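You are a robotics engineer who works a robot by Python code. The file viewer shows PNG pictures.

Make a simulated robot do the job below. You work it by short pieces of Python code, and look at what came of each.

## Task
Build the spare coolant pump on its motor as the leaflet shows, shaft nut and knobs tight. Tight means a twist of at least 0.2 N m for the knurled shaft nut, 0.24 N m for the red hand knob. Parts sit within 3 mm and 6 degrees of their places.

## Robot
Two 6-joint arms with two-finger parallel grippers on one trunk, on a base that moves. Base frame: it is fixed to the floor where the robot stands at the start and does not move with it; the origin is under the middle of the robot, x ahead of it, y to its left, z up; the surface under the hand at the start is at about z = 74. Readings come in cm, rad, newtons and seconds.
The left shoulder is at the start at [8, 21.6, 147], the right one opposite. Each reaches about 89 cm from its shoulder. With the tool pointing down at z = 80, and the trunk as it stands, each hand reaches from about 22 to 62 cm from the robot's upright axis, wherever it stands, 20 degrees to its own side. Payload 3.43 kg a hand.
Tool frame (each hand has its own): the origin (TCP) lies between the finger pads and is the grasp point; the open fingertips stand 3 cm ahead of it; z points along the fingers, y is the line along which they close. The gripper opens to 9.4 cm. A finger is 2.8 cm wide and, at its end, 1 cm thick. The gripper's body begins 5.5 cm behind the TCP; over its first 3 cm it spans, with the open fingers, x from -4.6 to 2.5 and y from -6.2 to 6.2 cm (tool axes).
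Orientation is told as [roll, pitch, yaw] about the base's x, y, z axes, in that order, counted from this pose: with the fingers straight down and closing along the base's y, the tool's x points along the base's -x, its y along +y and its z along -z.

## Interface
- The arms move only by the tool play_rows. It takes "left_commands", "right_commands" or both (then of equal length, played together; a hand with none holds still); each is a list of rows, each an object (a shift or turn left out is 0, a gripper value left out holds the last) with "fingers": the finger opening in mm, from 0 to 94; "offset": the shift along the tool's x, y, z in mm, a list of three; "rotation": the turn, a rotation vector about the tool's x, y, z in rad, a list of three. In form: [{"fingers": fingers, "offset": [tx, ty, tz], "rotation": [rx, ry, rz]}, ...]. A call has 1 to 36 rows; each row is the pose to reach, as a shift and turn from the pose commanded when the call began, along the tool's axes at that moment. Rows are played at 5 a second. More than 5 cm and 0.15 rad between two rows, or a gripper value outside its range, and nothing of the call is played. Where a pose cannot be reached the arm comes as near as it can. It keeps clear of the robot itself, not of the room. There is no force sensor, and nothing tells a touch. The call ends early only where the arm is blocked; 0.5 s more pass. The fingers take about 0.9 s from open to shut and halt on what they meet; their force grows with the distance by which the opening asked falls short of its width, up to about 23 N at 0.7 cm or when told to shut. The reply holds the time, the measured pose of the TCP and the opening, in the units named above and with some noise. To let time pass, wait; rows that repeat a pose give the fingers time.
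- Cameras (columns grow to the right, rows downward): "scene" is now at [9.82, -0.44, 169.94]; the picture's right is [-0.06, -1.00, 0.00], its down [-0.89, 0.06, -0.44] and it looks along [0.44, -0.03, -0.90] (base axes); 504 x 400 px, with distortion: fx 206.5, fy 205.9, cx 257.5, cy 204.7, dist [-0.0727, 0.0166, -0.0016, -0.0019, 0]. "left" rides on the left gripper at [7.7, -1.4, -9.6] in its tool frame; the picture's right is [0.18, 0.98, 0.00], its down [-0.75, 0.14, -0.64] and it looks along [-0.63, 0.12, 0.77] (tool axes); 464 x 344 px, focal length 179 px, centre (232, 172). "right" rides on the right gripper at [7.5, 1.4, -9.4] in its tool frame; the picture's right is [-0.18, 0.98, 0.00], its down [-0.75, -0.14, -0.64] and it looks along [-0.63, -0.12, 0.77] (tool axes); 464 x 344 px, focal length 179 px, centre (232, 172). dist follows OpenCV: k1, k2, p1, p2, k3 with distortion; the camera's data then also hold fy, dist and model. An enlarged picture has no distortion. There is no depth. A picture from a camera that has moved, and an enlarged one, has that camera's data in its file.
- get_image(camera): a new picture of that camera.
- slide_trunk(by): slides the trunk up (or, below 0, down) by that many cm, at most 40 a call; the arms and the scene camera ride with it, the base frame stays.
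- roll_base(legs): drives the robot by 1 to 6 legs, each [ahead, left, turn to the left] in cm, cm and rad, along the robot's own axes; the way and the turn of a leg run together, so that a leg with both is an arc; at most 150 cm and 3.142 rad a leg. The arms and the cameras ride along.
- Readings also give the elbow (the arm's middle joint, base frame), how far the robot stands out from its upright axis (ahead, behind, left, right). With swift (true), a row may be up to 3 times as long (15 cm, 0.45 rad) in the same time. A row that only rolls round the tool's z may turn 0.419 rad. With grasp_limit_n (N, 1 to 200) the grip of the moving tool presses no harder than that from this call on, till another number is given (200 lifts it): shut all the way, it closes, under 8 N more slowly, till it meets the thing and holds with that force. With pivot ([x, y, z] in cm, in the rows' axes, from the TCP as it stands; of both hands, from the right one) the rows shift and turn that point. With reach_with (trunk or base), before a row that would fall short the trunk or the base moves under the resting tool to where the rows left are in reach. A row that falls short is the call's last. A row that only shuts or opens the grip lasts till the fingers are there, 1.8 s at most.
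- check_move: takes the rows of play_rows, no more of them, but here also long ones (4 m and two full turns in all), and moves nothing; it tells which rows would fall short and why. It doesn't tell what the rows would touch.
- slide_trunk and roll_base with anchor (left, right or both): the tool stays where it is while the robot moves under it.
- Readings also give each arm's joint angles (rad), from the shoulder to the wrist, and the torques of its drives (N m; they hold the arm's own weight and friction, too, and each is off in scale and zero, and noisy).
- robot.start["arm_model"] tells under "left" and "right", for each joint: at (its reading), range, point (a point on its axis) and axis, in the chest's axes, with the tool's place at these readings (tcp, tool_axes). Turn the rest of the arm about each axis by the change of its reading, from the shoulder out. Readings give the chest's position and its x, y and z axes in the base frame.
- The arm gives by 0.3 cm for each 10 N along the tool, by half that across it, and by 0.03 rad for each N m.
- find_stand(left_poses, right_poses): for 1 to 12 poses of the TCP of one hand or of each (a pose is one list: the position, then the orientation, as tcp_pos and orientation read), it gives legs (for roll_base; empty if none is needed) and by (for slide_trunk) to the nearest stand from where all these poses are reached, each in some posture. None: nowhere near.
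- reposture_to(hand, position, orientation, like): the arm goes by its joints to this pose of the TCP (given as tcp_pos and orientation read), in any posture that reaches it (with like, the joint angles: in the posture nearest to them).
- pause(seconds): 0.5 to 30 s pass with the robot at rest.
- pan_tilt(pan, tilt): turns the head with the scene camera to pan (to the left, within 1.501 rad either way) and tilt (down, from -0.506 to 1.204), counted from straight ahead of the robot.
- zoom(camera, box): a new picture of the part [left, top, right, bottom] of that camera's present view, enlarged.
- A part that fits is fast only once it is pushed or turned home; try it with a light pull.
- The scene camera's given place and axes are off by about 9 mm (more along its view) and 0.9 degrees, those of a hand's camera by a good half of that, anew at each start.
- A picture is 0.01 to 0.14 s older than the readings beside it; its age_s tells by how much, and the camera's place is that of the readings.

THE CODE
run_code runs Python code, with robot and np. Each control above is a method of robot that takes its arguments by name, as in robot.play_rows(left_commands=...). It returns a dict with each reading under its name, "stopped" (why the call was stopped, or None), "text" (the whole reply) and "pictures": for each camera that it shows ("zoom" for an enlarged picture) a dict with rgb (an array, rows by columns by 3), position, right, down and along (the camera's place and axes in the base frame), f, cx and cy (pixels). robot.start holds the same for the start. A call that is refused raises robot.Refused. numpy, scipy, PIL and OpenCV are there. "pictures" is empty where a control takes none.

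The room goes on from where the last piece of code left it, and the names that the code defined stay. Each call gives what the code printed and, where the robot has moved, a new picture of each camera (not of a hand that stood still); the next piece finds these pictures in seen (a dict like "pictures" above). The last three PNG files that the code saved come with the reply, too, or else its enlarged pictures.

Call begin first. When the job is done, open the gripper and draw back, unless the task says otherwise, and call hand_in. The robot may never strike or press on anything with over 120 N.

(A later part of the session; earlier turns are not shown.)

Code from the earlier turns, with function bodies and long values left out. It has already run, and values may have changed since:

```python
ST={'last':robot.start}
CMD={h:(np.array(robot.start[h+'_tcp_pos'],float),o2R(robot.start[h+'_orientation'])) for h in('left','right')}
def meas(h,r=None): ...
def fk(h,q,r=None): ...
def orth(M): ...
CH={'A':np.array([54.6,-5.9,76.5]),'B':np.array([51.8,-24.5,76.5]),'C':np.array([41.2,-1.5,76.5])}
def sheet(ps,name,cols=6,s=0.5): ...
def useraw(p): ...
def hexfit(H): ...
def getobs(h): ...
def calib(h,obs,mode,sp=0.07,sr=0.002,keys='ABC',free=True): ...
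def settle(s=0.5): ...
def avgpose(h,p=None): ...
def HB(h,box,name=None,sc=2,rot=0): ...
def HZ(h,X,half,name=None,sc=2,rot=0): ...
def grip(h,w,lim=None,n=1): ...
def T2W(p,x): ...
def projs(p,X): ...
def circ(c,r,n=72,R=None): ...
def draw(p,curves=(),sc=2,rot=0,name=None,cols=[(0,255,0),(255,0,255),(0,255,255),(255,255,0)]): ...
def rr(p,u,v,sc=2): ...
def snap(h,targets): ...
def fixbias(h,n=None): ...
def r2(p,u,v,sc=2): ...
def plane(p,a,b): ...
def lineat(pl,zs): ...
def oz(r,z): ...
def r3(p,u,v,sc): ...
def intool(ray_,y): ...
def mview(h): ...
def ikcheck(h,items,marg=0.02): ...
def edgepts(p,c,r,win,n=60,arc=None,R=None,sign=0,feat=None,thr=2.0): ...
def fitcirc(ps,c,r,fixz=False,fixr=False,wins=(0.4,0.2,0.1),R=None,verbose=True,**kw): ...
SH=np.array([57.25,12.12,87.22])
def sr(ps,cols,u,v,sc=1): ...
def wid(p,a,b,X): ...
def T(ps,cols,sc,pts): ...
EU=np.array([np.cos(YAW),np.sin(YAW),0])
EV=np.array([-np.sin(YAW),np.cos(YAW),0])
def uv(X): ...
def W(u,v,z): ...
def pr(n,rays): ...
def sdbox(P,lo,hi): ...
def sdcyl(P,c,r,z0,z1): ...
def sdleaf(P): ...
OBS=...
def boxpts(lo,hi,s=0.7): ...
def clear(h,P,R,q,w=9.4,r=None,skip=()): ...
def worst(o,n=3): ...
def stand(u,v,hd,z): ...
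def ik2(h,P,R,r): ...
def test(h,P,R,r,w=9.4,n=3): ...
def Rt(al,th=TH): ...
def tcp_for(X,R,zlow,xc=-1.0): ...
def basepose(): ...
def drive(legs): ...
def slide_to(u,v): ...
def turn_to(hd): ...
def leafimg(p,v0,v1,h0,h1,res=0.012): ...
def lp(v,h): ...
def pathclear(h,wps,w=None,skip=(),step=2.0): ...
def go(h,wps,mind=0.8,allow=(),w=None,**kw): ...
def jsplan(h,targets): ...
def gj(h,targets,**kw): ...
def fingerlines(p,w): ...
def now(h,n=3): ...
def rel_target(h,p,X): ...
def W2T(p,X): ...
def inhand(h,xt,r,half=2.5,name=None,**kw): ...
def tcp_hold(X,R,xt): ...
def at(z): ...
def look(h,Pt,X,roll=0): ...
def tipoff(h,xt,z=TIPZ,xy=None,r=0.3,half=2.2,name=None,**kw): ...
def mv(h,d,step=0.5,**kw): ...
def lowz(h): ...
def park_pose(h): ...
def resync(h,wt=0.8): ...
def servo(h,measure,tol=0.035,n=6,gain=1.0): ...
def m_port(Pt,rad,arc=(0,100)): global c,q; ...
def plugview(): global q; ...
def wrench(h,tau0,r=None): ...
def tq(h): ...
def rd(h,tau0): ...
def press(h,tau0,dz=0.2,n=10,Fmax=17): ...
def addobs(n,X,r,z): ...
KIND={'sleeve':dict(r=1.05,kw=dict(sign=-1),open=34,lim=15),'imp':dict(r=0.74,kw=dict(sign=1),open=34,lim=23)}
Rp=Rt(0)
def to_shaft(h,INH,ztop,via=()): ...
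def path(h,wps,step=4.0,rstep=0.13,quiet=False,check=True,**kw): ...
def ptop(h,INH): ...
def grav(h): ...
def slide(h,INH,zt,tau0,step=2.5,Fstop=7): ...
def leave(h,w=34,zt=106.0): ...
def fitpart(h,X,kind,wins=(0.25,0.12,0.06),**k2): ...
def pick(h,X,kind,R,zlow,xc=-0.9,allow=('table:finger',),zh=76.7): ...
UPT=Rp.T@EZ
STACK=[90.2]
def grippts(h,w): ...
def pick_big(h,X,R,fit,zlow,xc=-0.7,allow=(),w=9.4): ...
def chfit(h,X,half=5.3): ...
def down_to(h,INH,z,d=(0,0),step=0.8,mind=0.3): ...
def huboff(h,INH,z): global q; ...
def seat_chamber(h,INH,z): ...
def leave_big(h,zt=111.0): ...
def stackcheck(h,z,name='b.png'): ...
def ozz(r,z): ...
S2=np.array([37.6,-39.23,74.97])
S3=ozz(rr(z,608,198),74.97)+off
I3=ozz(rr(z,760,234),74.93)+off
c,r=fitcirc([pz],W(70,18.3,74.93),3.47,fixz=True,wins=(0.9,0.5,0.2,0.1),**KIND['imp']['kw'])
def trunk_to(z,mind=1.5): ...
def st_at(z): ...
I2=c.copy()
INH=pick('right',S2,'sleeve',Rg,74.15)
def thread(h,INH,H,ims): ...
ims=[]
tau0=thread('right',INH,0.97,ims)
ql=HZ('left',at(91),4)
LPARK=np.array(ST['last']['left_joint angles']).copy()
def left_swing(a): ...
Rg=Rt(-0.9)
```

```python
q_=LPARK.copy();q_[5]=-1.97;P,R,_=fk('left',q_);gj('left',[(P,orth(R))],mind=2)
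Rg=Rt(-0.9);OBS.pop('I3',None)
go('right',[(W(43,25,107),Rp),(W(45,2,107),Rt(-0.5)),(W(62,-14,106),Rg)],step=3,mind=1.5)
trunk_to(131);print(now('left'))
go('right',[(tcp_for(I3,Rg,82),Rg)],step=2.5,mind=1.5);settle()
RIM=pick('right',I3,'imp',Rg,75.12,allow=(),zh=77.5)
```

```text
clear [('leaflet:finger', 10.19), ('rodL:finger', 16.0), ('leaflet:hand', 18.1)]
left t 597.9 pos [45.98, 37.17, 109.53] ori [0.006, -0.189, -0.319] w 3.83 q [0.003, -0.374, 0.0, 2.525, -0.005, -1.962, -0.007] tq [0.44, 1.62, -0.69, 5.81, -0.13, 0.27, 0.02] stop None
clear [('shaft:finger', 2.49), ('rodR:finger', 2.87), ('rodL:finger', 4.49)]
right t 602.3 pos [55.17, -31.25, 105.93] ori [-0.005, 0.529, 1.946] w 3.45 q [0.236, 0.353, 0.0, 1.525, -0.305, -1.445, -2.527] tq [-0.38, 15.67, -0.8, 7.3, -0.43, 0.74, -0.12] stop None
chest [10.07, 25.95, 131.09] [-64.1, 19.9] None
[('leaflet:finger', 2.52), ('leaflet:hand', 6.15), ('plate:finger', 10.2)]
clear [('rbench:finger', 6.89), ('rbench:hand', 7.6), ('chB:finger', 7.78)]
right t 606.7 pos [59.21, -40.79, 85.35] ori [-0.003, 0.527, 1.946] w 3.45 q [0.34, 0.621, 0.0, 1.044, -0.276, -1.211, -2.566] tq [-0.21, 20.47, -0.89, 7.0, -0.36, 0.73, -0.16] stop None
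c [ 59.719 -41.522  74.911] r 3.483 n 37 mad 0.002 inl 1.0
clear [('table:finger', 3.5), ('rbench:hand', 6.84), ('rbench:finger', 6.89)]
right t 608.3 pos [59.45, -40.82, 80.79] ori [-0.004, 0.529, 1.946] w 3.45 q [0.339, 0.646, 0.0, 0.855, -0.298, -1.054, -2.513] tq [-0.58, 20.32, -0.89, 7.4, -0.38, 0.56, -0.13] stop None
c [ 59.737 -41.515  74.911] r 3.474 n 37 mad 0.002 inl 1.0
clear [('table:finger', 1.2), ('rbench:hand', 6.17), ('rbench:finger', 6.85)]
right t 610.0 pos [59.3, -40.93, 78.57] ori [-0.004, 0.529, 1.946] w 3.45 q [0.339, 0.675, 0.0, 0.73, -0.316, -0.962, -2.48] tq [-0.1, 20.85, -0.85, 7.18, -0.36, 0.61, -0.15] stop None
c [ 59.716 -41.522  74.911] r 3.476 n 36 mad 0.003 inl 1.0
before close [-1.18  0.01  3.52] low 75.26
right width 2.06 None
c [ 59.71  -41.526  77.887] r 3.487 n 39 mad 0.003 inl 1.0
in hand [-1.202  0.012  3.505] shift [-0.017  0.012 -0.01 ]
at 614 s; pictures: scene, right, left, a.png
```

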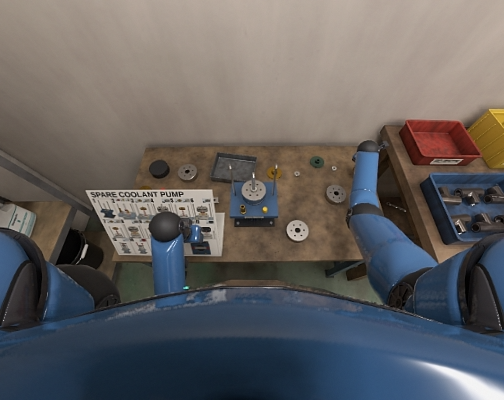

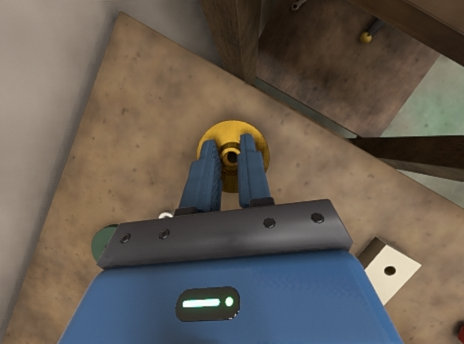

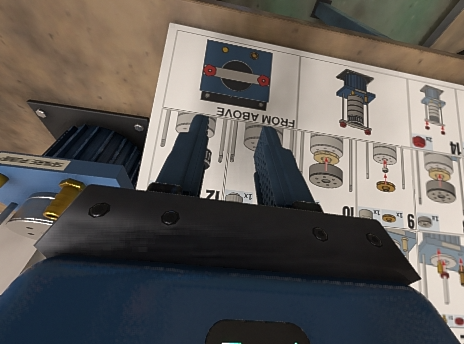

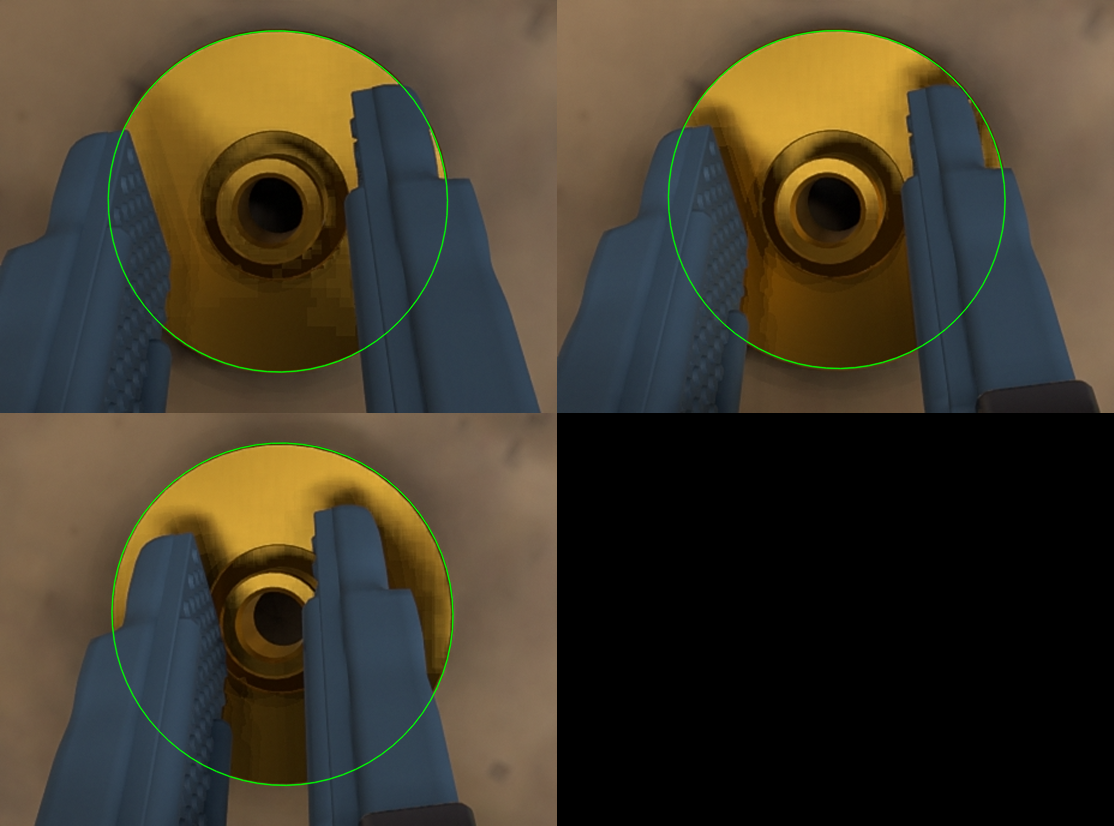

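```python
ims=[]
for v,hh,s in((80.5,4.5,4.5),(73.5,4.5,4.5),(62,4.5,5)):
    p=HZ('left',lp(v,hh),5)
    if p is not None: ims.append(leafimg(p,v-s,v+s,hh-4.5,hh+4.5,0.018))
if ims: sheet(ims,'b.png',3,1)
INH=RIM+1.02*UPT
go('right',[(CMD['right'][0]+[0,0,3]-3*EU+3*EV,None)],step=2,mind=1.5)
trunk_to(150.37)
q_=LPARK.copy();P,R,_=fk('left',q_);gj('left',[(P,orth(R))],mind=2)
to_shaft('right',INH,103.8,via=[(W(44,0,105),Rt(-0.5)),(W(41,25,107),Rp)])
q=HZ('right',CMD['right'][0]+Rp@RIM,4.2);c,r=fitcirc([q],T2W(q,RIM),3.47,fixz=True,wins=(0.2,0.1,0.05),**KIND['imp']['kw']);print(W2T(q,c)-RIM);assert np.linalg.norm(W2T(q,c)-RIM)<0.08
ims=[]
tau0=thread('right',INH,1.97,ims)
slide('right',INH,93.2,tau0);print(now('right'))
ql=HZ('left',at(92),5);ims.append(draw(ql,[],1.2,2));sheet(ims,'a.png',2,1)
```

```text
clear [('table:finger', 5.2), ('rbench:hand', 8.24), ('rbench:finger', 8.29)]
right t 615.0 pos [57.46, -37.07, 84.47] ori [-0.002, 0.528, 1.947] w 2.06 q [0.305, 0.497, 0.0, 1.225, -0.286, -1.276, -2.548] tq [0.03, 19.74, -0.86, 7.38, -0.43, 0.78, -0.11] stop None
chest [10.05, 25.96, 150.33] [-83.5, 0.5] None
clear [('leaflet:finger', 9.78), ('rodL:finger', 15.28), ('leaflet:hand', 18.07)]
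left t 618.9 pos [49.85, 35.95, 110.84] ori [0.007, -0.401, -0.317] w 3.83 q [0.007, -0.368, 0.0, 2.529, -0.003, -1.759, -0.009] tq [0.58, 1.3, -0.65, 6.3, -0.07, 0.54, 0.0] stop None
clear [('shaft:finger', 2.23), ('rodL:finger', 4.4), ('rodR:finger', 4.42)]
right t 625.1 pos [56.5, 12.44, 106.08] ori [0.004, 0.528, 2.851] w 2.06 q [-0.649, 0.098, 0.0, 1.885, -0.304, -1.546, -2.576] tq [-0.67, 11.45, -0.89, 7.61, -0.56, 0.81, -0.08] stop None
c [ 57.218  12.166 102.542] r 3.486 n 40 mad 0.002 inl 1.0
[0.00613912 0.00289919 0.00357237]
c [ 57.289  12.141 100.95 ] r 0.303 n 60 mad 0.002 inl 1.0
target - part [ 0.078 -0.033 -2.612]
c [ 57.344  12.162 100.95 ] r 0.304 n 60 mad 0.002 inl 1.0
target - part [ 0.148 -0.047 -1.253]
cmd z 104.29 [56.67, 12.13, 104.02] [ 0.1 -0.1 -0.3]
cmd z 103.84 [56.51, 12.41, 103.73] [ 0.1 -0.1  0. ]
cmd z 103.39 [56.52, 12.37, 103.26] [-1.4 -0.  -0.6]
cmd z 102.94 [56.42, 12.37, 102.68] [-0.1 -0.2  0.2]
c [ 57.291  12.125 100.95 ] r 0.302 n 60 mad 0.001 inl 1.0
target - part [ 0.069 -0.01   0.78 ]
cmd z 100.44 [56.61, 12.32, 100.28] [ 0.6 -0.2  0.3]
cmd z 97.94 [56.46, 12.35, 97.79] [-0.4 -0.2  0.1]
cmd z 96.26 [56.58, 12.39, 96.1] [-0.9 -0.2  0.6]
  top 93.45 meas [57.29 12.15 93.43] [ 0.5 -0.  -0.4]
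  top 93.24 meas [57.25 12.19 93.18] [-2.2 -1.3 -4.2]
[('shaft:finger', 0.4), ('shaft:hand', 1.29), ('rodL:hand', 1.45)]
at 641 s; pictures: scene, right, left, b.png, a.png
```

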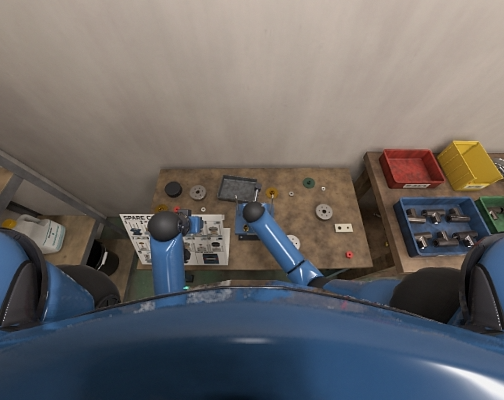

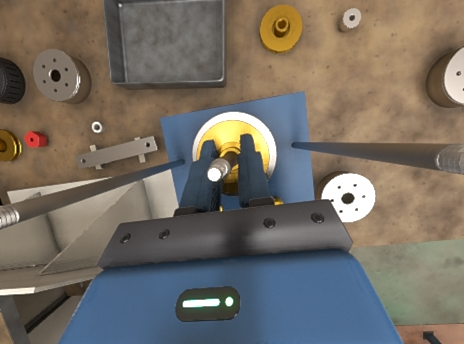

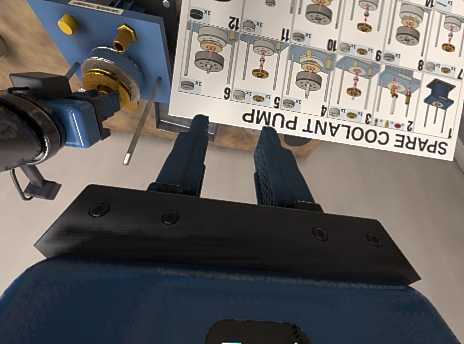

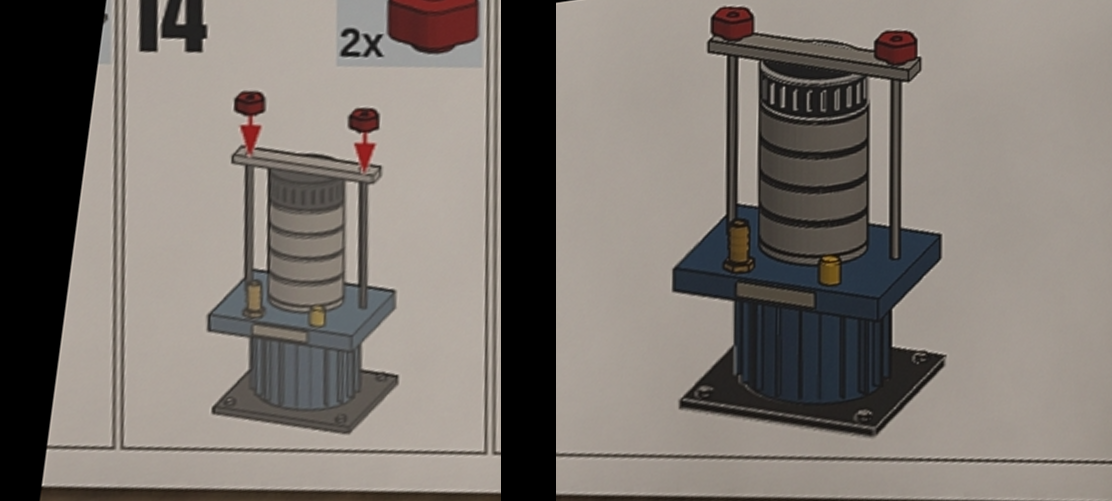

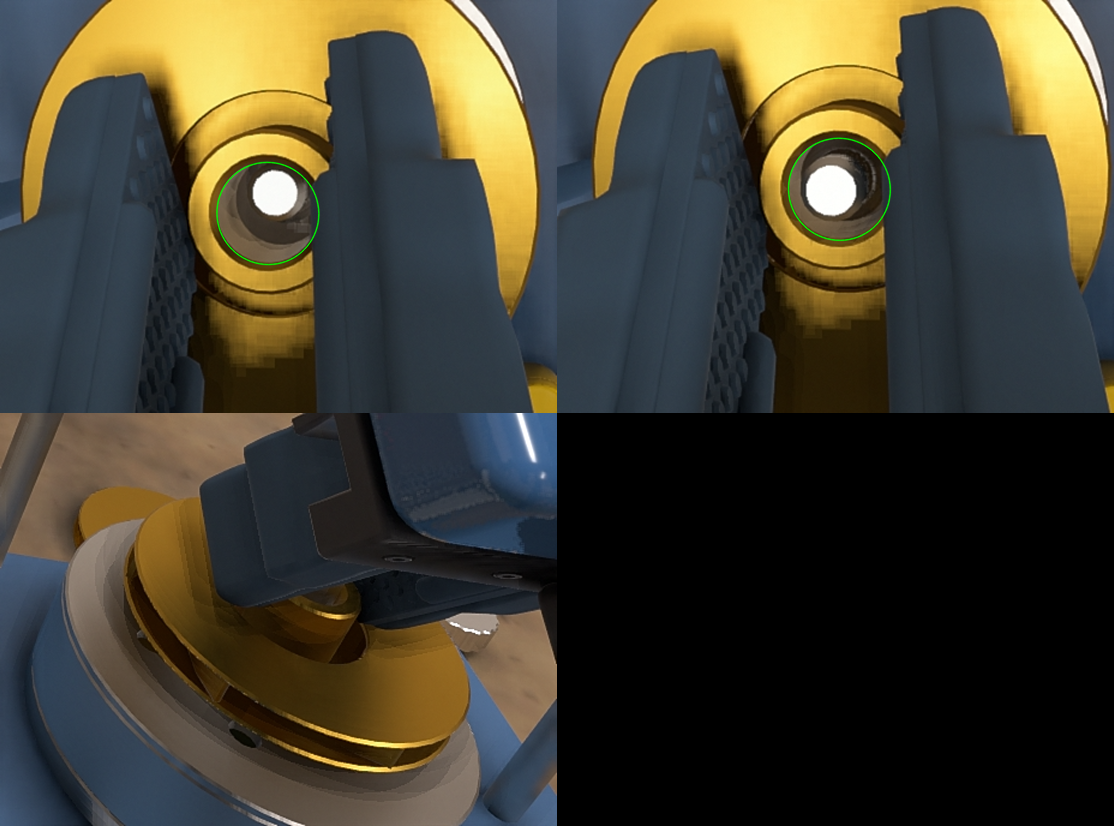

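```python
mv('right',[0,0,0.12]);leave('right');fixbias('right',8)
OBS['stack']=lambda P:np.minimum(sdcyl(P,uv(SH),4.52,86,90.2),sdcyl(P,uv(SH),3.5,86,92.2))
Rg=Rt(0.008);X0=CH['C']
go('right',[(W(43,26,107),Rp),(W(40,11,98),Rg),(tcp_for(X0,Rg,84,-0.7),Rg)],step=3,mind=1.5);grip('right',94,n=3);settle()
INH=pick_big('right',X0,Rg,chfit,75.2,allow=('chC:finger',));del OBS['chC']
```

```text
right width 3.38 None
clear [('shaft:finger', 1.09), ('rodL:hand', 1.45), ('rodR:hand', 1.45)]
clear [('shaft:finger', 1.09), ('rodL:hand', 1.45), ('rodR:hand', 1.45)]
right t 646.0 pos [56.55, 12.3, 105.75] ori [0.002, 0.529, 2.85] w 3.38 q [-0.649, 0.093, 0.0, 1.874, -0.302, -1.525, -2.571] tq [-0.24, 11.3, -0.89, 6.64, -0.44, 0.68, -0.12] stop None
bias right 8 [-0.1404  0.0423 -0.1916 -0.004  -0.0043  0.001 ] [0.052 0.046 0.059 0.001 0.002 0.001]
clear [('shaft:finger', 2.73), ('rodR:finger', 3.42), ('rodL:finger', 4.51)]
right t 649.6 pos [40.52, -1.35, 87.3] ori [-0.001, 0.521, 2.862] w 3.38 q [-0.243, -0.393, 0.0, 1.754, -0.136, -0.855, -2.871] tq [-0.29, 2.53, -0.84, 6.36, -0.18, 0.77, -0.09] stop None
right width 9.41 None
chamber [41.385 -1.379 76.981] 1.139 outer [ 0.007 -0.   ] 4.426
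clear [('plate:finger', 1.87), ('chC:finger', 1.98), ('plate:hand', 3.97)]
right t 652.7 pos [40.44, -1.2, 82.26] ori [-0.001, 0.521, 2.86] w 9.41 q [-0.25, -0.34, 0.0, 1.546, -0.164, -0.703, -2.827] tq [-0.45, 1.95, -0.76, 6.55, -0.11, 0.61, -0.18] stop None
chamber [41.433 -1.355 76.981] 1.14 outer [0.008 0.   ] 4.439
chamber [41.443 -1.378 76.981] 1.141 outer [0.012 0.001] 4.437
  err [-0.1  -0.03 -0.77] across 0.055
chamber [41.387 -1.365 76.981] 1.141 outer [ 0.007 -0.002] 4.44
  low 76.84 [ 1.  -0.3 -1.1] across 0.042
chamber [41.378 -1.281 76.981] 1.141 outer [ 0.011 -0.004] 4.435
  low 76.54 [ 1.4 -0.3 -2. ] across -0.025
chamber [41.446 -1.385 76.981] 1.139 outer [ 0.014 -0.001] 4.429
  low 75.08 [ 2.9 -1.  -4.4] [0.02 0.03 1.64]
right width 8.79 None
chamber [41.434 -1.295 80.009] 1.142 outer [0.003 0.006] 4.435
chamber [41.432 -1.287 79.97 ] 1.143 outer [0.006 0.004] 4.445
in hand [0.005 0.006 1.633] shift [-0.011  0.006 -0.006] [ 1.5 -0.3  1.7]
at 664 s; pictures: scene, right, a.png
```

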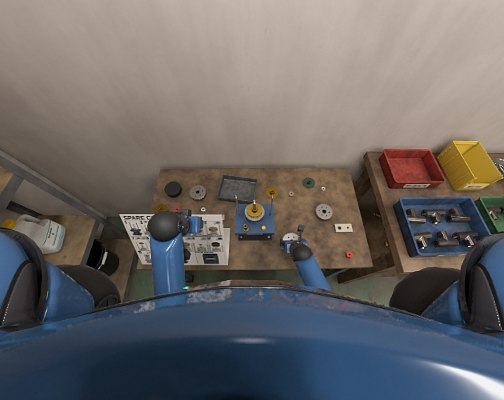

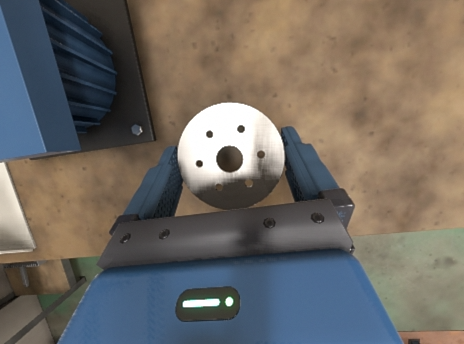

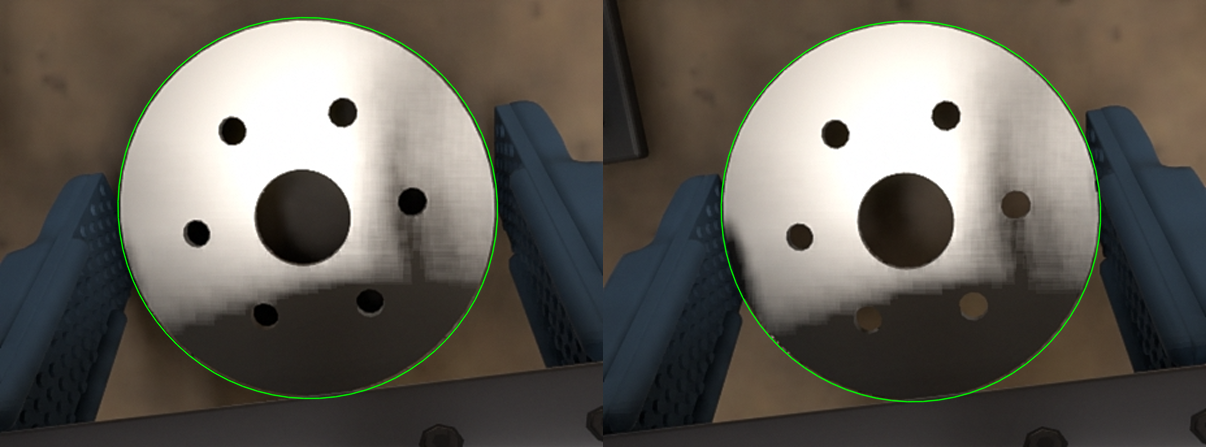

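```python
def seat_chamber(h,INH,z,other='left'):
    ims=[]
    for i in range(4):
        d,q=tipoff(h,INH)
        if np.hypot(d[0],d[1])<0.07: break
        mv(h,[0.7*d[0],0.7*d[1],-0.1],0.2)
    q=HZ(h,at(z+0.3),1.8);ims.append(draw(q,[circ(T2W(q,INH),1.14)],1.2))
    t1=tq(h)
    for i in range(12):
        mv(h,[0,0,-0.16],0.08);F=wrench(h,t1);print('  top',ptop(h,INH).round(2),'meas',(meas(h)[0]+meas(h)[1]@INH).round(2),F)
        if F[2]<-6: break
    d,q=tipoff(h,INH);q=HZ(h,at(z+0.3),1.8);ims.append(draw(q,[circ(T2W(q,INH),1.14)],1.2))
    ql=HZ(other,at(z-2.5),6.5)
    if ql: ims.append(draw(ql,[],1.2,2))
    sheet(ims,'a.png',2,1)
def put_chamber(h,INH,z):
    d,q=tipoff(h,INH)
    down_to(h,INH,104.6,0.6*d);d,q=tipoff(h,INH);tau0=tq(h)
    down_to(h,INH,max(99.5,z+2.5),0.5*d);rd(h,tau0);d,q=tipoff(h,INH)
    down_to(h,INH,z+1.0,0.5*d,0.6);rd(h,tau0)
    seat_chamber(h,INH,z,'left' if h=='right' else 'right')
P=tcp_hold(at(109.6),Rp,INH);P0=CMD['right'][0].copy();P0[2]=104
go('right',[(P0,None),(W(44,14,111.2),Rp),(P,Rp)],step=2.5,mind=1.0);settle()
put_chamber('right',INH,93.2)
```

```text
clear [('plate:finger', 2.09), ('rodR:finger', 2.43), ('rodL:finger', 2.67)]
right t 668.7 pos [56.28, 12.4, 110.88] ori [-0.002, 0.524, 2.852] w 8.79 q [-0.653, 0.143, 0.0, 1.99, -0.3, -1.688, -2.62] tq [0.19, 13.06, -0.88, 8.06, -0.48, 1.0, -0.17] stop None
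c [ 57.26   12.015 100.95 ] r 0.3 n 52 mad 0.003 inl 0.98
target - part [ 0.142 -0.22  -8.661]
clear [('rodR:finger', 1.09), ('rodL:finger', 1.25), ('shaft:finger', 4.32)]
c [ 57.363  12.11  100.95 ] r 0.301 n 60 mad 0.001 inl 1.0
target - part [ 0.035  0.125 -3.606]
clear [('rodR:finger', 0.84), ('rodL:finger', 0.96), ('rodR:hand', 2.11)]
cmd z 100.92 [56.57, 12.27, 100.8] [-0.4 -0.3  0.2]
c [ 57.297  12.097 100.95 ] r 0.302 n 60 mad 0.001 inl 1.0
target - part [-0.011  0.021  1.507]
clear [('rodR:finger', 0.89), ('stack:finger', 0.93), ('rodL:finger', 0.95)]
cmd z 95.68 [56.44, 12.4, 95.55] [-0.6 -0.2  0.6]
c [ 57.351  12.091 100.95 ] r 0.298 n 60 mad 0.001 inl 1.0
target - part [ 0.09  -0.035  6.79 ]
c [ 57.375  12.071 100.95 ] r 0.299 n 60 mad 0.002 inl 1.0
target - part [ 0.014 -0.011  6.816]
  top 94.06 meas [57.3  12.1  94.09] [-0.   0.1 -0.1]
  top 93.81 meas [57.38 12.04 93.79] [-0.   0.   0.2]
  top 93.73 meas [57.24 12.07 93.75] [0.1 0.  0.2]
  top 93.54 meas [57.36 12.07 93.54] [0.  0.1 0.2]
  top 93.32 meas [57.41 12.02 93.29] [ 1.  -0.3  0.1]
  top 93.23 meas [57.39 12.04 93.25] [ 2.   0.2 -5.9]
  top 93.17 meas [57.38 12.05 93.25] [ 0.3 -0.  -6.1]
c [ 57.329  12.036 100.95 ] r 0.293 n 60 mad 0.001 inl 1.0
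target - part [-0.043 -0.059  7.753]
at 686 s; pictures: scene, right, a.png
```

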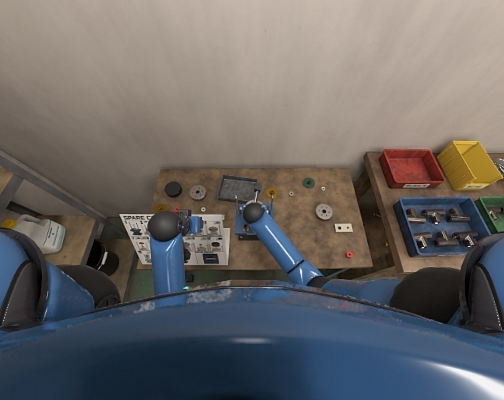

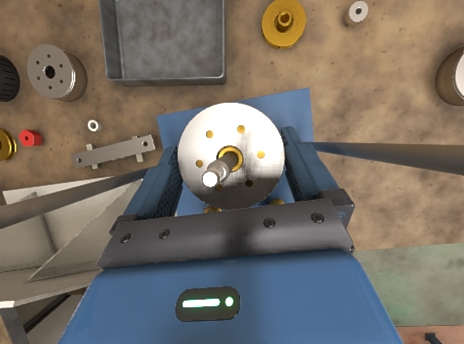

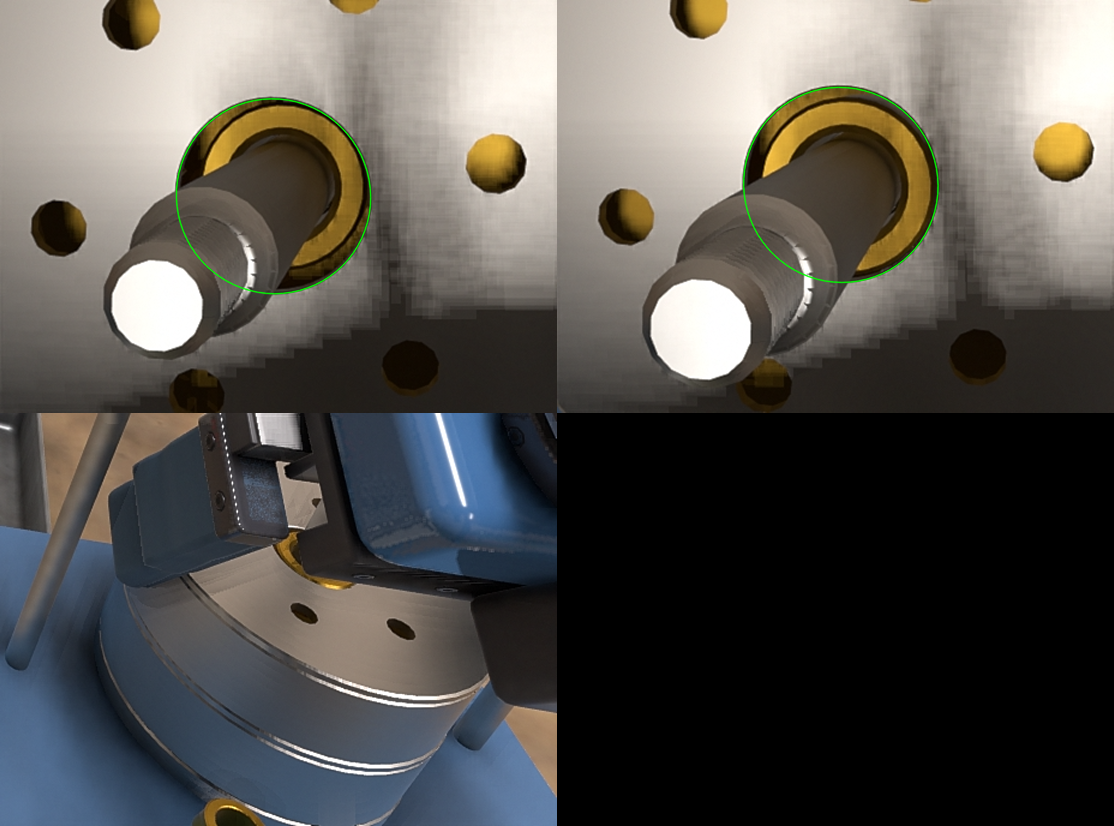

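```python
leave_big('right');STACK[0]=93.2;OBS['stack']=lambda P:sdcyl(P,uv(SH),4.52,86,STACK[0])
stackcheck('right',93.2)
def left_fold(f):
    q_=LPARK.copy()
    if f: q_[5]=-1.97
    P,R,_=fk('left',q_);gj('left',[(P,orth(R))],mind=2,quiet=True)
left_fold(True)
Rg=Rt(-0.7)
go('right',[(W(43,22,111),Rp),(W(45,2,107),Rt(-0.5)),(W(63,-8,105),Rg)],step=3,mind=1.5);grip('right',34)
trunk_to(133)
go('right',[(tcp_for(S3,Rg,81),Rg)],step=2.5,mind=1.5);settle()
INH=pick('right',S3,'sleeve',Rg,74.15)
```

```text
right width 9.4 None
clear [('rodR:finger', 0.58), ('rodL:finger', 0.65), ('shaft:hand', 1.25)]
clear [('rodR:finger', 0.58), ('rodL:finger', 0.65), ('rodR:hand', 1.47)]
right t 692.5 pos [56.63, 12.47, 110.98] ori [-0.002, 0.526, 2.85] w 9.4 q [-0.644, 0.147, 0.0, 1.984, -0.295, -1.684, -2.625] tq [-0.33, 12.23, -0.82, 6.46, -0.43, 0.6, -0.16] stop None
c [57.277 12.155 93.2  ] r 4.464 n 60 mad 0.006 inl 1.0
c [ 57.257  12.119 100.95 ] r 0.303 n 60 mad 0.001 inl 1.0
target - part [  0.665  -0.25  -10.039]
stack centre - tip [0.02  0.036]
clear [('leaflet:finger', 10.14), ('rodL:finger', 16.09), ('leaflet:hand', 18.04)]
clear [('rodR:finger', 2.66), ('rodL:finger', 3.67), ('shaft:finger', 7.58)]
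right t 697.8 pos [58.13, -26.07, 104.92] ori [0.004, 0.524, 2.153] w 9.4 q [0.14, 0.316, 0.0, 1.548, -0.264, -1.41, -2.625] tq [0.04, 15.54, -0.85, 7.26, -0.31, 0.61, -0.18] stop None
right width 3.4 None
chest [10.06, 26.07, 133.04] [-66.1, 17.9] None
clear [('green:finger', 5.56), ('chB:finger', 6.95), ('table:finger', 7.0)]
right t 703.0 pos [65.79, -31.33, 84.15] ori [0.001, 0.523, 2.152] w 3.4 q [0.164, 0.613, 0.0, 0.96, -0.276, -1.126, -2.567] tq [-0.15, 19.71, -0.81, 7.31, -0.35, 0.65, -0.16] stop None
c [ 66.172 -31.73   74.951] r 1.054 n 60 mad 0.002 inl 1.0
clear [('green:finger', 2.43), ('table:finger', 2.7), ('chB:hand', 6.85)]
right t 704.7 pos [65.56, -31.31, 79.81] ori [0.001, 0.523, 2.152] w 3.4 q [0.164, 0.639, 0.0, 0.777, -0.302, -0.974, -2.515] tq [-0.28, 19.83, -0.88, 7.16, -0.28, 0.53, -0.17] stop None
c [ 66.273 -31.76   74.951] r 1.054 n 60 mad 0.003 inl 0.98
clear [('table:finger', 0.23), ('green:finger', 1.65), ('chB:hand', 4.97)]
right t 706.7 pos [66.01, -31.15, 77.43] ori [0.003, 0.523, 2.154] w 3.4 q [0.162, 0.703, 0.0, 0.578, -0.335, -0.846, -2.461] tq [-0.27, 20.42, -0.91, 6.8, -0.26, 0.53, -0.19] stop None
c [ 66.287 -31.714  74.951] r 1.051 n 59 mad 0.005 inl 1.0
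before close [-0.63  0.01  2.52] low 74.18
right width 1.98 None
c [ 66.208 -31.735  77.891] r 1.066 n 46 mad 0.008 inl 0.98
in hand [-0.647  0.079  2.513] shift [-0.016  0.079 -0.009]
at 711 s; pictures: scene, right, left, b.png, a.png
```

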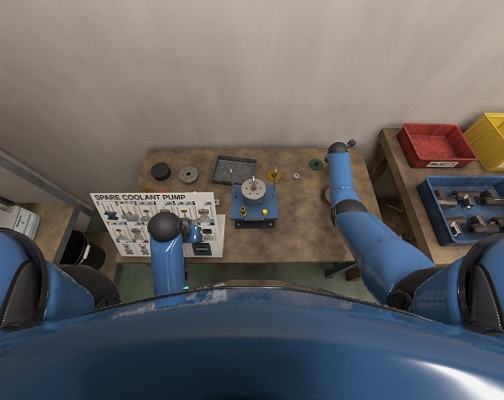

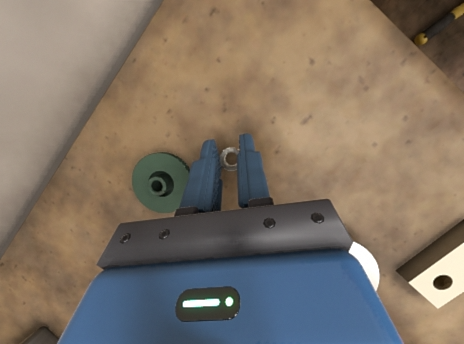

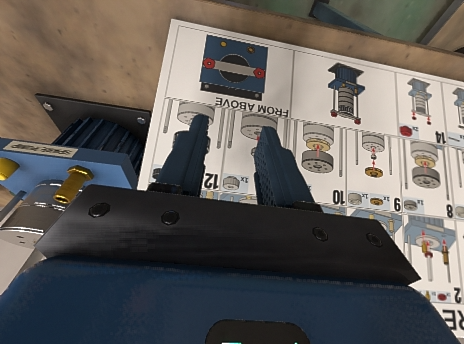

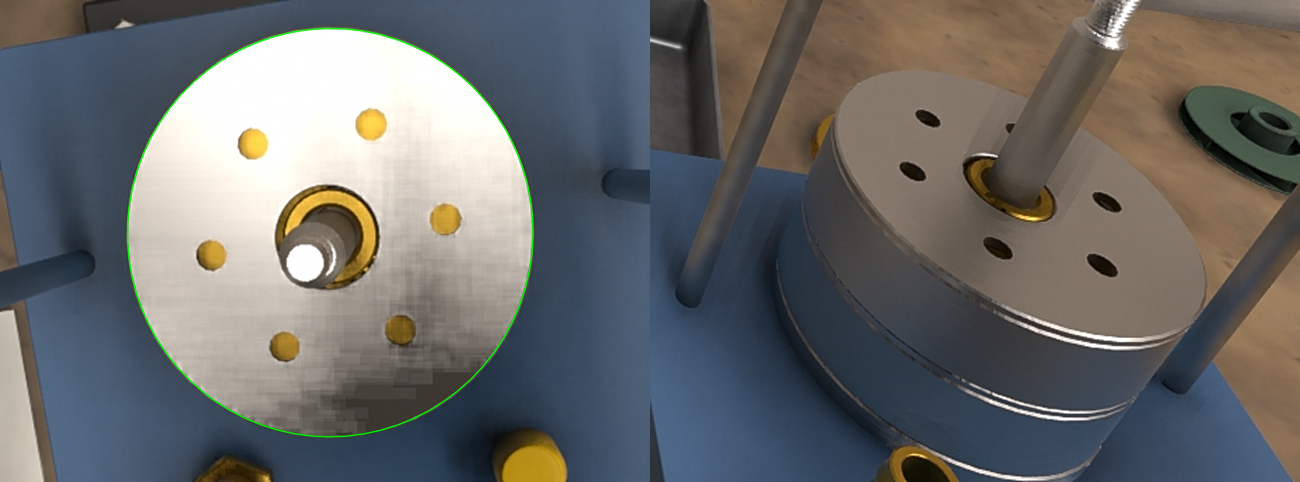

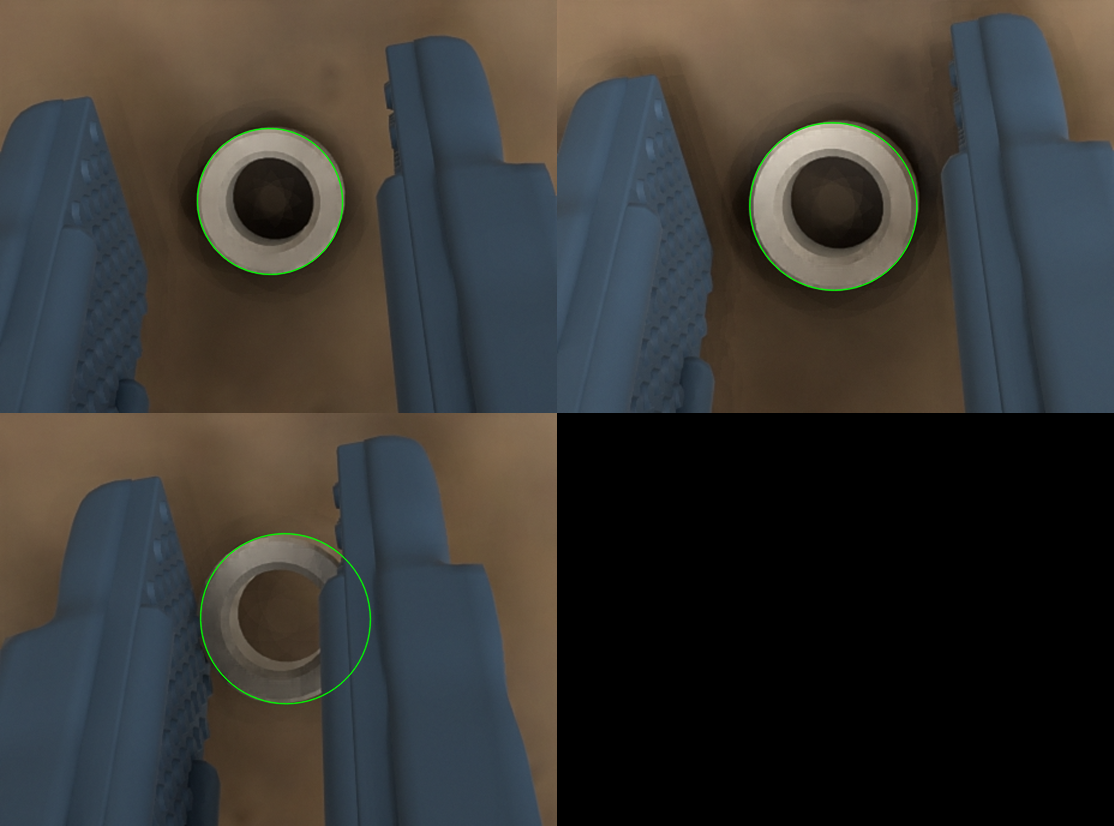

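```python
INH[1]=0.025
go('right',[(CMD['right'][0]+[0,0,4]-3*EU,None)],step=2,mind=1.5)
trunk_to(150.37);left_fold(False)
to_shaft('right',INH,103.0,via=[(W(44,0,104),Rt(-0.5)),(W(41,25,106),Rp)])
ims=[]
tau0=thread('right',INH,0.97,ims)
slide('right',INH,94.17,tau0);print(now('right'))
ql=HZ('left',at(94),4);ims.append(draw(ql,[],1.2,2));sheet(ims,'a.png',2,1)
```

```text
clear [('green:finger', 4.22), ('table:finger', 4.56), ('chB:finger', 8.19)]
right t 712.1 pos [63.1, -30.43, 84.55] ori [0.003, 0.523, 2.154] w 1.98 q [0.173, 0.504, 0.0, 1.155, -0.262, -1.206, -2.602] tq [-0.57, 19.12, -0.79, 6.89, -0.44, 0.74, -0.09] stop None
chest [10.01, 25.99, 150.28] [-83.5, 0.5] None
clear [('leaflet:finger', 9.77), ('rodL:finger', 15.3), ('leaflet:hand', 18.02)]
clear [('shaft:finger', 1.37), ('rodL:finger', 4.28), ('rodR:finger', 4.32)]
right t 721.5 pos [56.48, 12.46, 105.22] ori [-0.004, 0.524, 2.844] w 1.98 q [-0.649, 0.089, 0.0, 1.869, -0.297, -1.524, -2.564] tq [-0.68, 10.81, -0.84, 7.25, -0.46, 0.67, -0.09] stop None
c [ 57.309  12.125 100.95 ] r 0.304 n 60 mad 0.001 inl 1.0
target - part [ 0.172 -0.005 -1.866]
c [ 57.31   12.119 100.95 ] r 0.304 n 60 mad 0.002 inl 1.0
target - part [ 0.053 -0.008 -0.334]
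cmd z 103.1 [56.69, 12.22, 102.94] [ 0.  -0.   0.1]
cmd z 102.65 [56.71, 12.38, 102.57] [-0.2 -0.2 -0.1]
cmd z 102.2 [56.53, 12.36, 102.13] [ 0.1 -0.1 -0.3]
cmd z 101.75 [56.64, 12.27, 101.78] [-0.3 -0.1  0.3]
c [ 57.3    12.085 100.95 ] r 0.304 n 60 mad 0.001 inl 1.0
target - part [ 0.003 -0.021  1.693]
cmd z 99.25 [56.63, 12.26, 99.16] [-0.3 -0.1  0.3]
cmd z 97.07 [56.59, 12.26, 97.01] [-0.5 -0.2  0.6]
  top 94.42 meas [57.21 12.07 94.41] [-1.4  1.3 -1.3]
  top 94.26 meas [57.2  12.02 94.25] [ 0.   0.9 -3.4]
[('stack:finger', 0.28), ('shaft:finger', 0.35), ('rodL:hand', 1.42)]
at 735 s; pictures: scene, right, left, a.png
```

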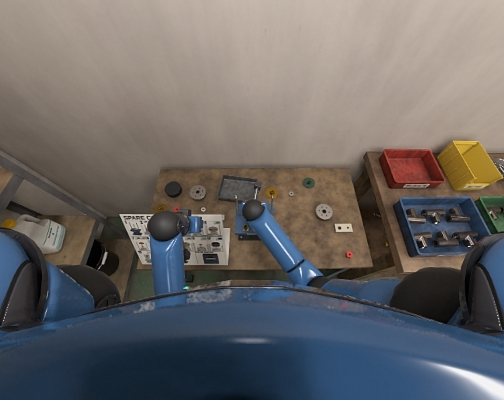

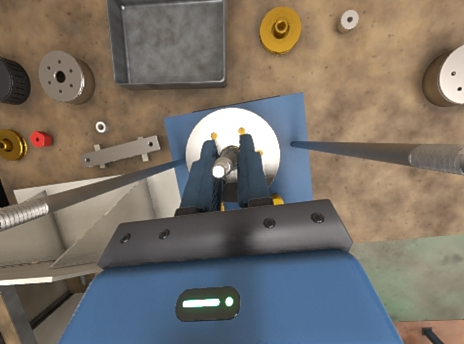

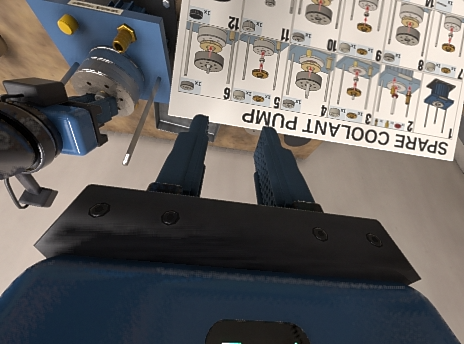

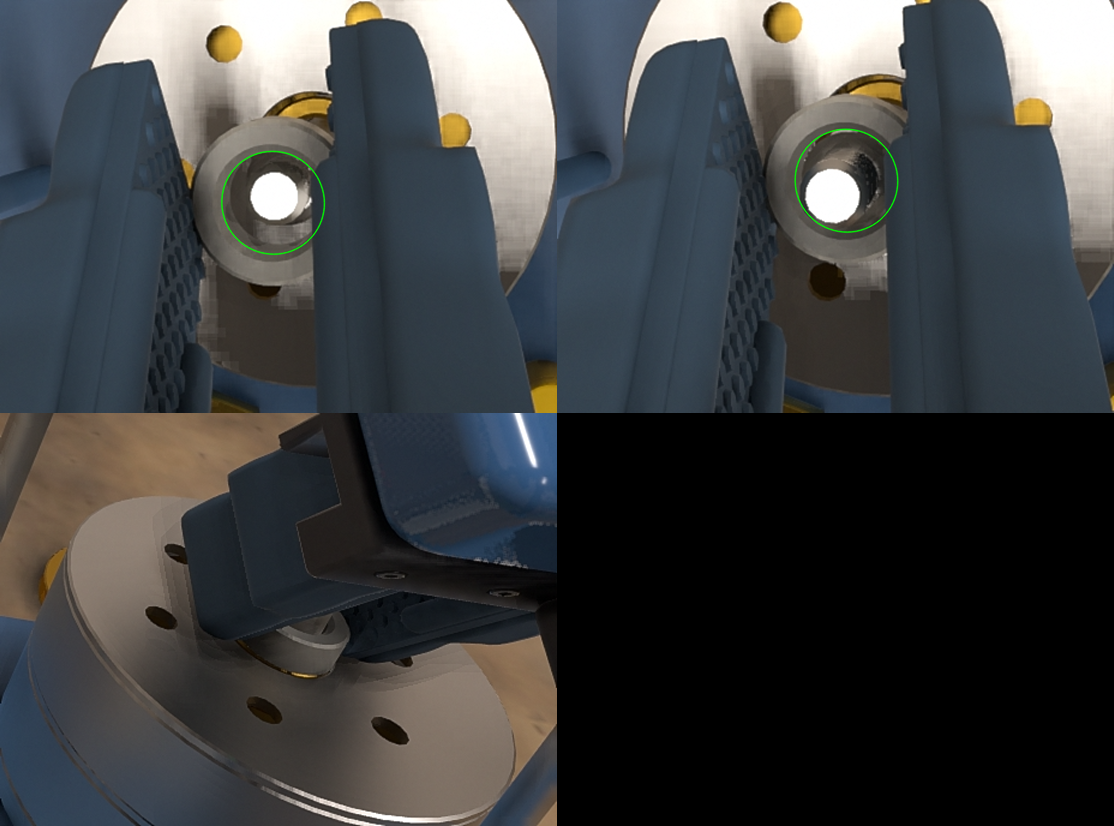

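```python
leave('right');stackcheck('right',93.2)
left_fold(True)
Rg=Rt(0.9);OBS.pop('I2',None)
go('right',[(W(43,24,107),Rp),(W(45,4,105),Rt(-0.4))],step=3,mind=1.5)
gj('right',[(W(62,6,104),Rg)],mind=3)
trunk_to(133)
go('right',[(W(68,12,86),Rg),(tcp_for(I2,Rg,82),Rg)],step=2,mind=1.5);settle()
RIM=pick('right',I2,'imp',Rg,75.12,allow=(),zh=77.5)
```

```text
right width 3.48 None
clear [('shaft:finger', 1.07), ('rodL:hand', 1.42), ('rodR:hand', 1.49)]
clear [('shaft:finger', 1.07), ('rodL:hand', 1.61), ('rodR:hand', 1.67)]
right t 738.8 pos [56.68, 12.39, 106.03] ori [-0.002, 0.523, 2.845] w 3.48 q [-0.646, 0.101, 0.0, 1.876, -0.297, -1.541, -2.573] tq [-0.62, 11.71, -0.78, 6.5, -0.46, 0.61, -0.16] stop None
c [57.302 12.162 93.2  ] r 4.475 n 45 mad 0.006 inl 1.0
c [ 57.291  12.121 100.95 ] r 0.301 n 60 mad 0.001 inl 1.0
target - part [ 0.606 -0.308 -5.039]
stack centre - tip [0.011 0.041]
clear [('leaflet:finger', 10.15), ('rodL:finger', 16.1), ('leaflet:hand', 18.04)]
clear [('shaft:finger', 2.51), ('rodR:finger', 2.56), ('rodL:finger', 4.64)]
right t 742.5 pos [44.26, -9.28, 104.82] ori [-0.003, 0.517, 2.451] w 3.48 q [-0.089, -0.23, 0.0, 2.187, -0.222, -1.484, -2.712] tq [-0.58, 5.34, -0.86, 6.91, -0.37, 0.66, -0.1] stop None
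clear [('rodR:hand', 8.89), ('rodR:finger', 11.11), ('plate:finger', 15.53)]
right t 752.2 pos [61.01, -12.32, 103.9] ori [-0.006, 0.523, -2.541] w 3.48 q [0.154, 0.325, 0.0, 1.504, 0.459, -1.566, 2.128] tq [0.14, 14.84, -0.81, 7.08, 0.59, 0.38, -0.12] stop None
chest [9.99, 25.99, 133.04] [-66.1, 17.9] None
clear [('plate:hand', 4.39), ('tray:finger', 6.57), ('plate:finger', 6.71)]
right t 757.2 pos [71.88, -2.96, 85.33] ori [-0.004, 0.525, -2.539] w 3.48 q [-0.093, 0.541, 0.0, 1.121, 0.394, -1.312, 2.279] tq [-0.26, 18.61, -0.92, 7.23, 0.45, 0.44, -0.12] stop None
c [72.668 -2.648 74.93 ] r 3.49 n 46 mad 0.004 inl 0.98
clear [('tray:finger', 3.42), ('table:finger', 3.5), ('plate:hand', 3.55)]
right t 758.8 pos [72.04, -3.03, 80.68] ori [-0.006, 0.525, -2.539] w 3.48 q [-0.094, 0.571, 0.0, 0.923, 0.417, -1.159, 2.21] tq [-0.24, 18.88, -0.9, 7.2, 0.36, 0.44, -0.11] stop None
c [72.605 -2.669 74.93 ] r 3.492 n 39 mad 0.003 inl 1.0
clear [('table:finger', 1.17), ('tray:finger', 3.19), ('plate:hand', 3.54)]
right t 760.6 pos [72.01, -3.24, 78.29] ori [-0.004, 0.525, -2.539] w 3.48 q [-0.091, 0.593, 0.0, 0.81, 0.436, -1.077, 2.164] tq [-0.24, 19.06, -0.85, 6.97, 0.46, 0.49, -0.13] stop None
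c [72.594 -2.666 74.93 ] r 3.487 n 37 mad 0.004 inl 0.95
before close [-1.06 -0.06  3.32] low 75.07
right width 2.02 None
c [72.622 -2.684 77.966] r 3.492 n 39 mad 0.002 inl 1.0
in hand [-1.071e+00  3.000e-03  3.320e+00] shift [-0.008  0.003 -0.005]
at 764 s; pictures: scene, right, left, b.png, a.png
```

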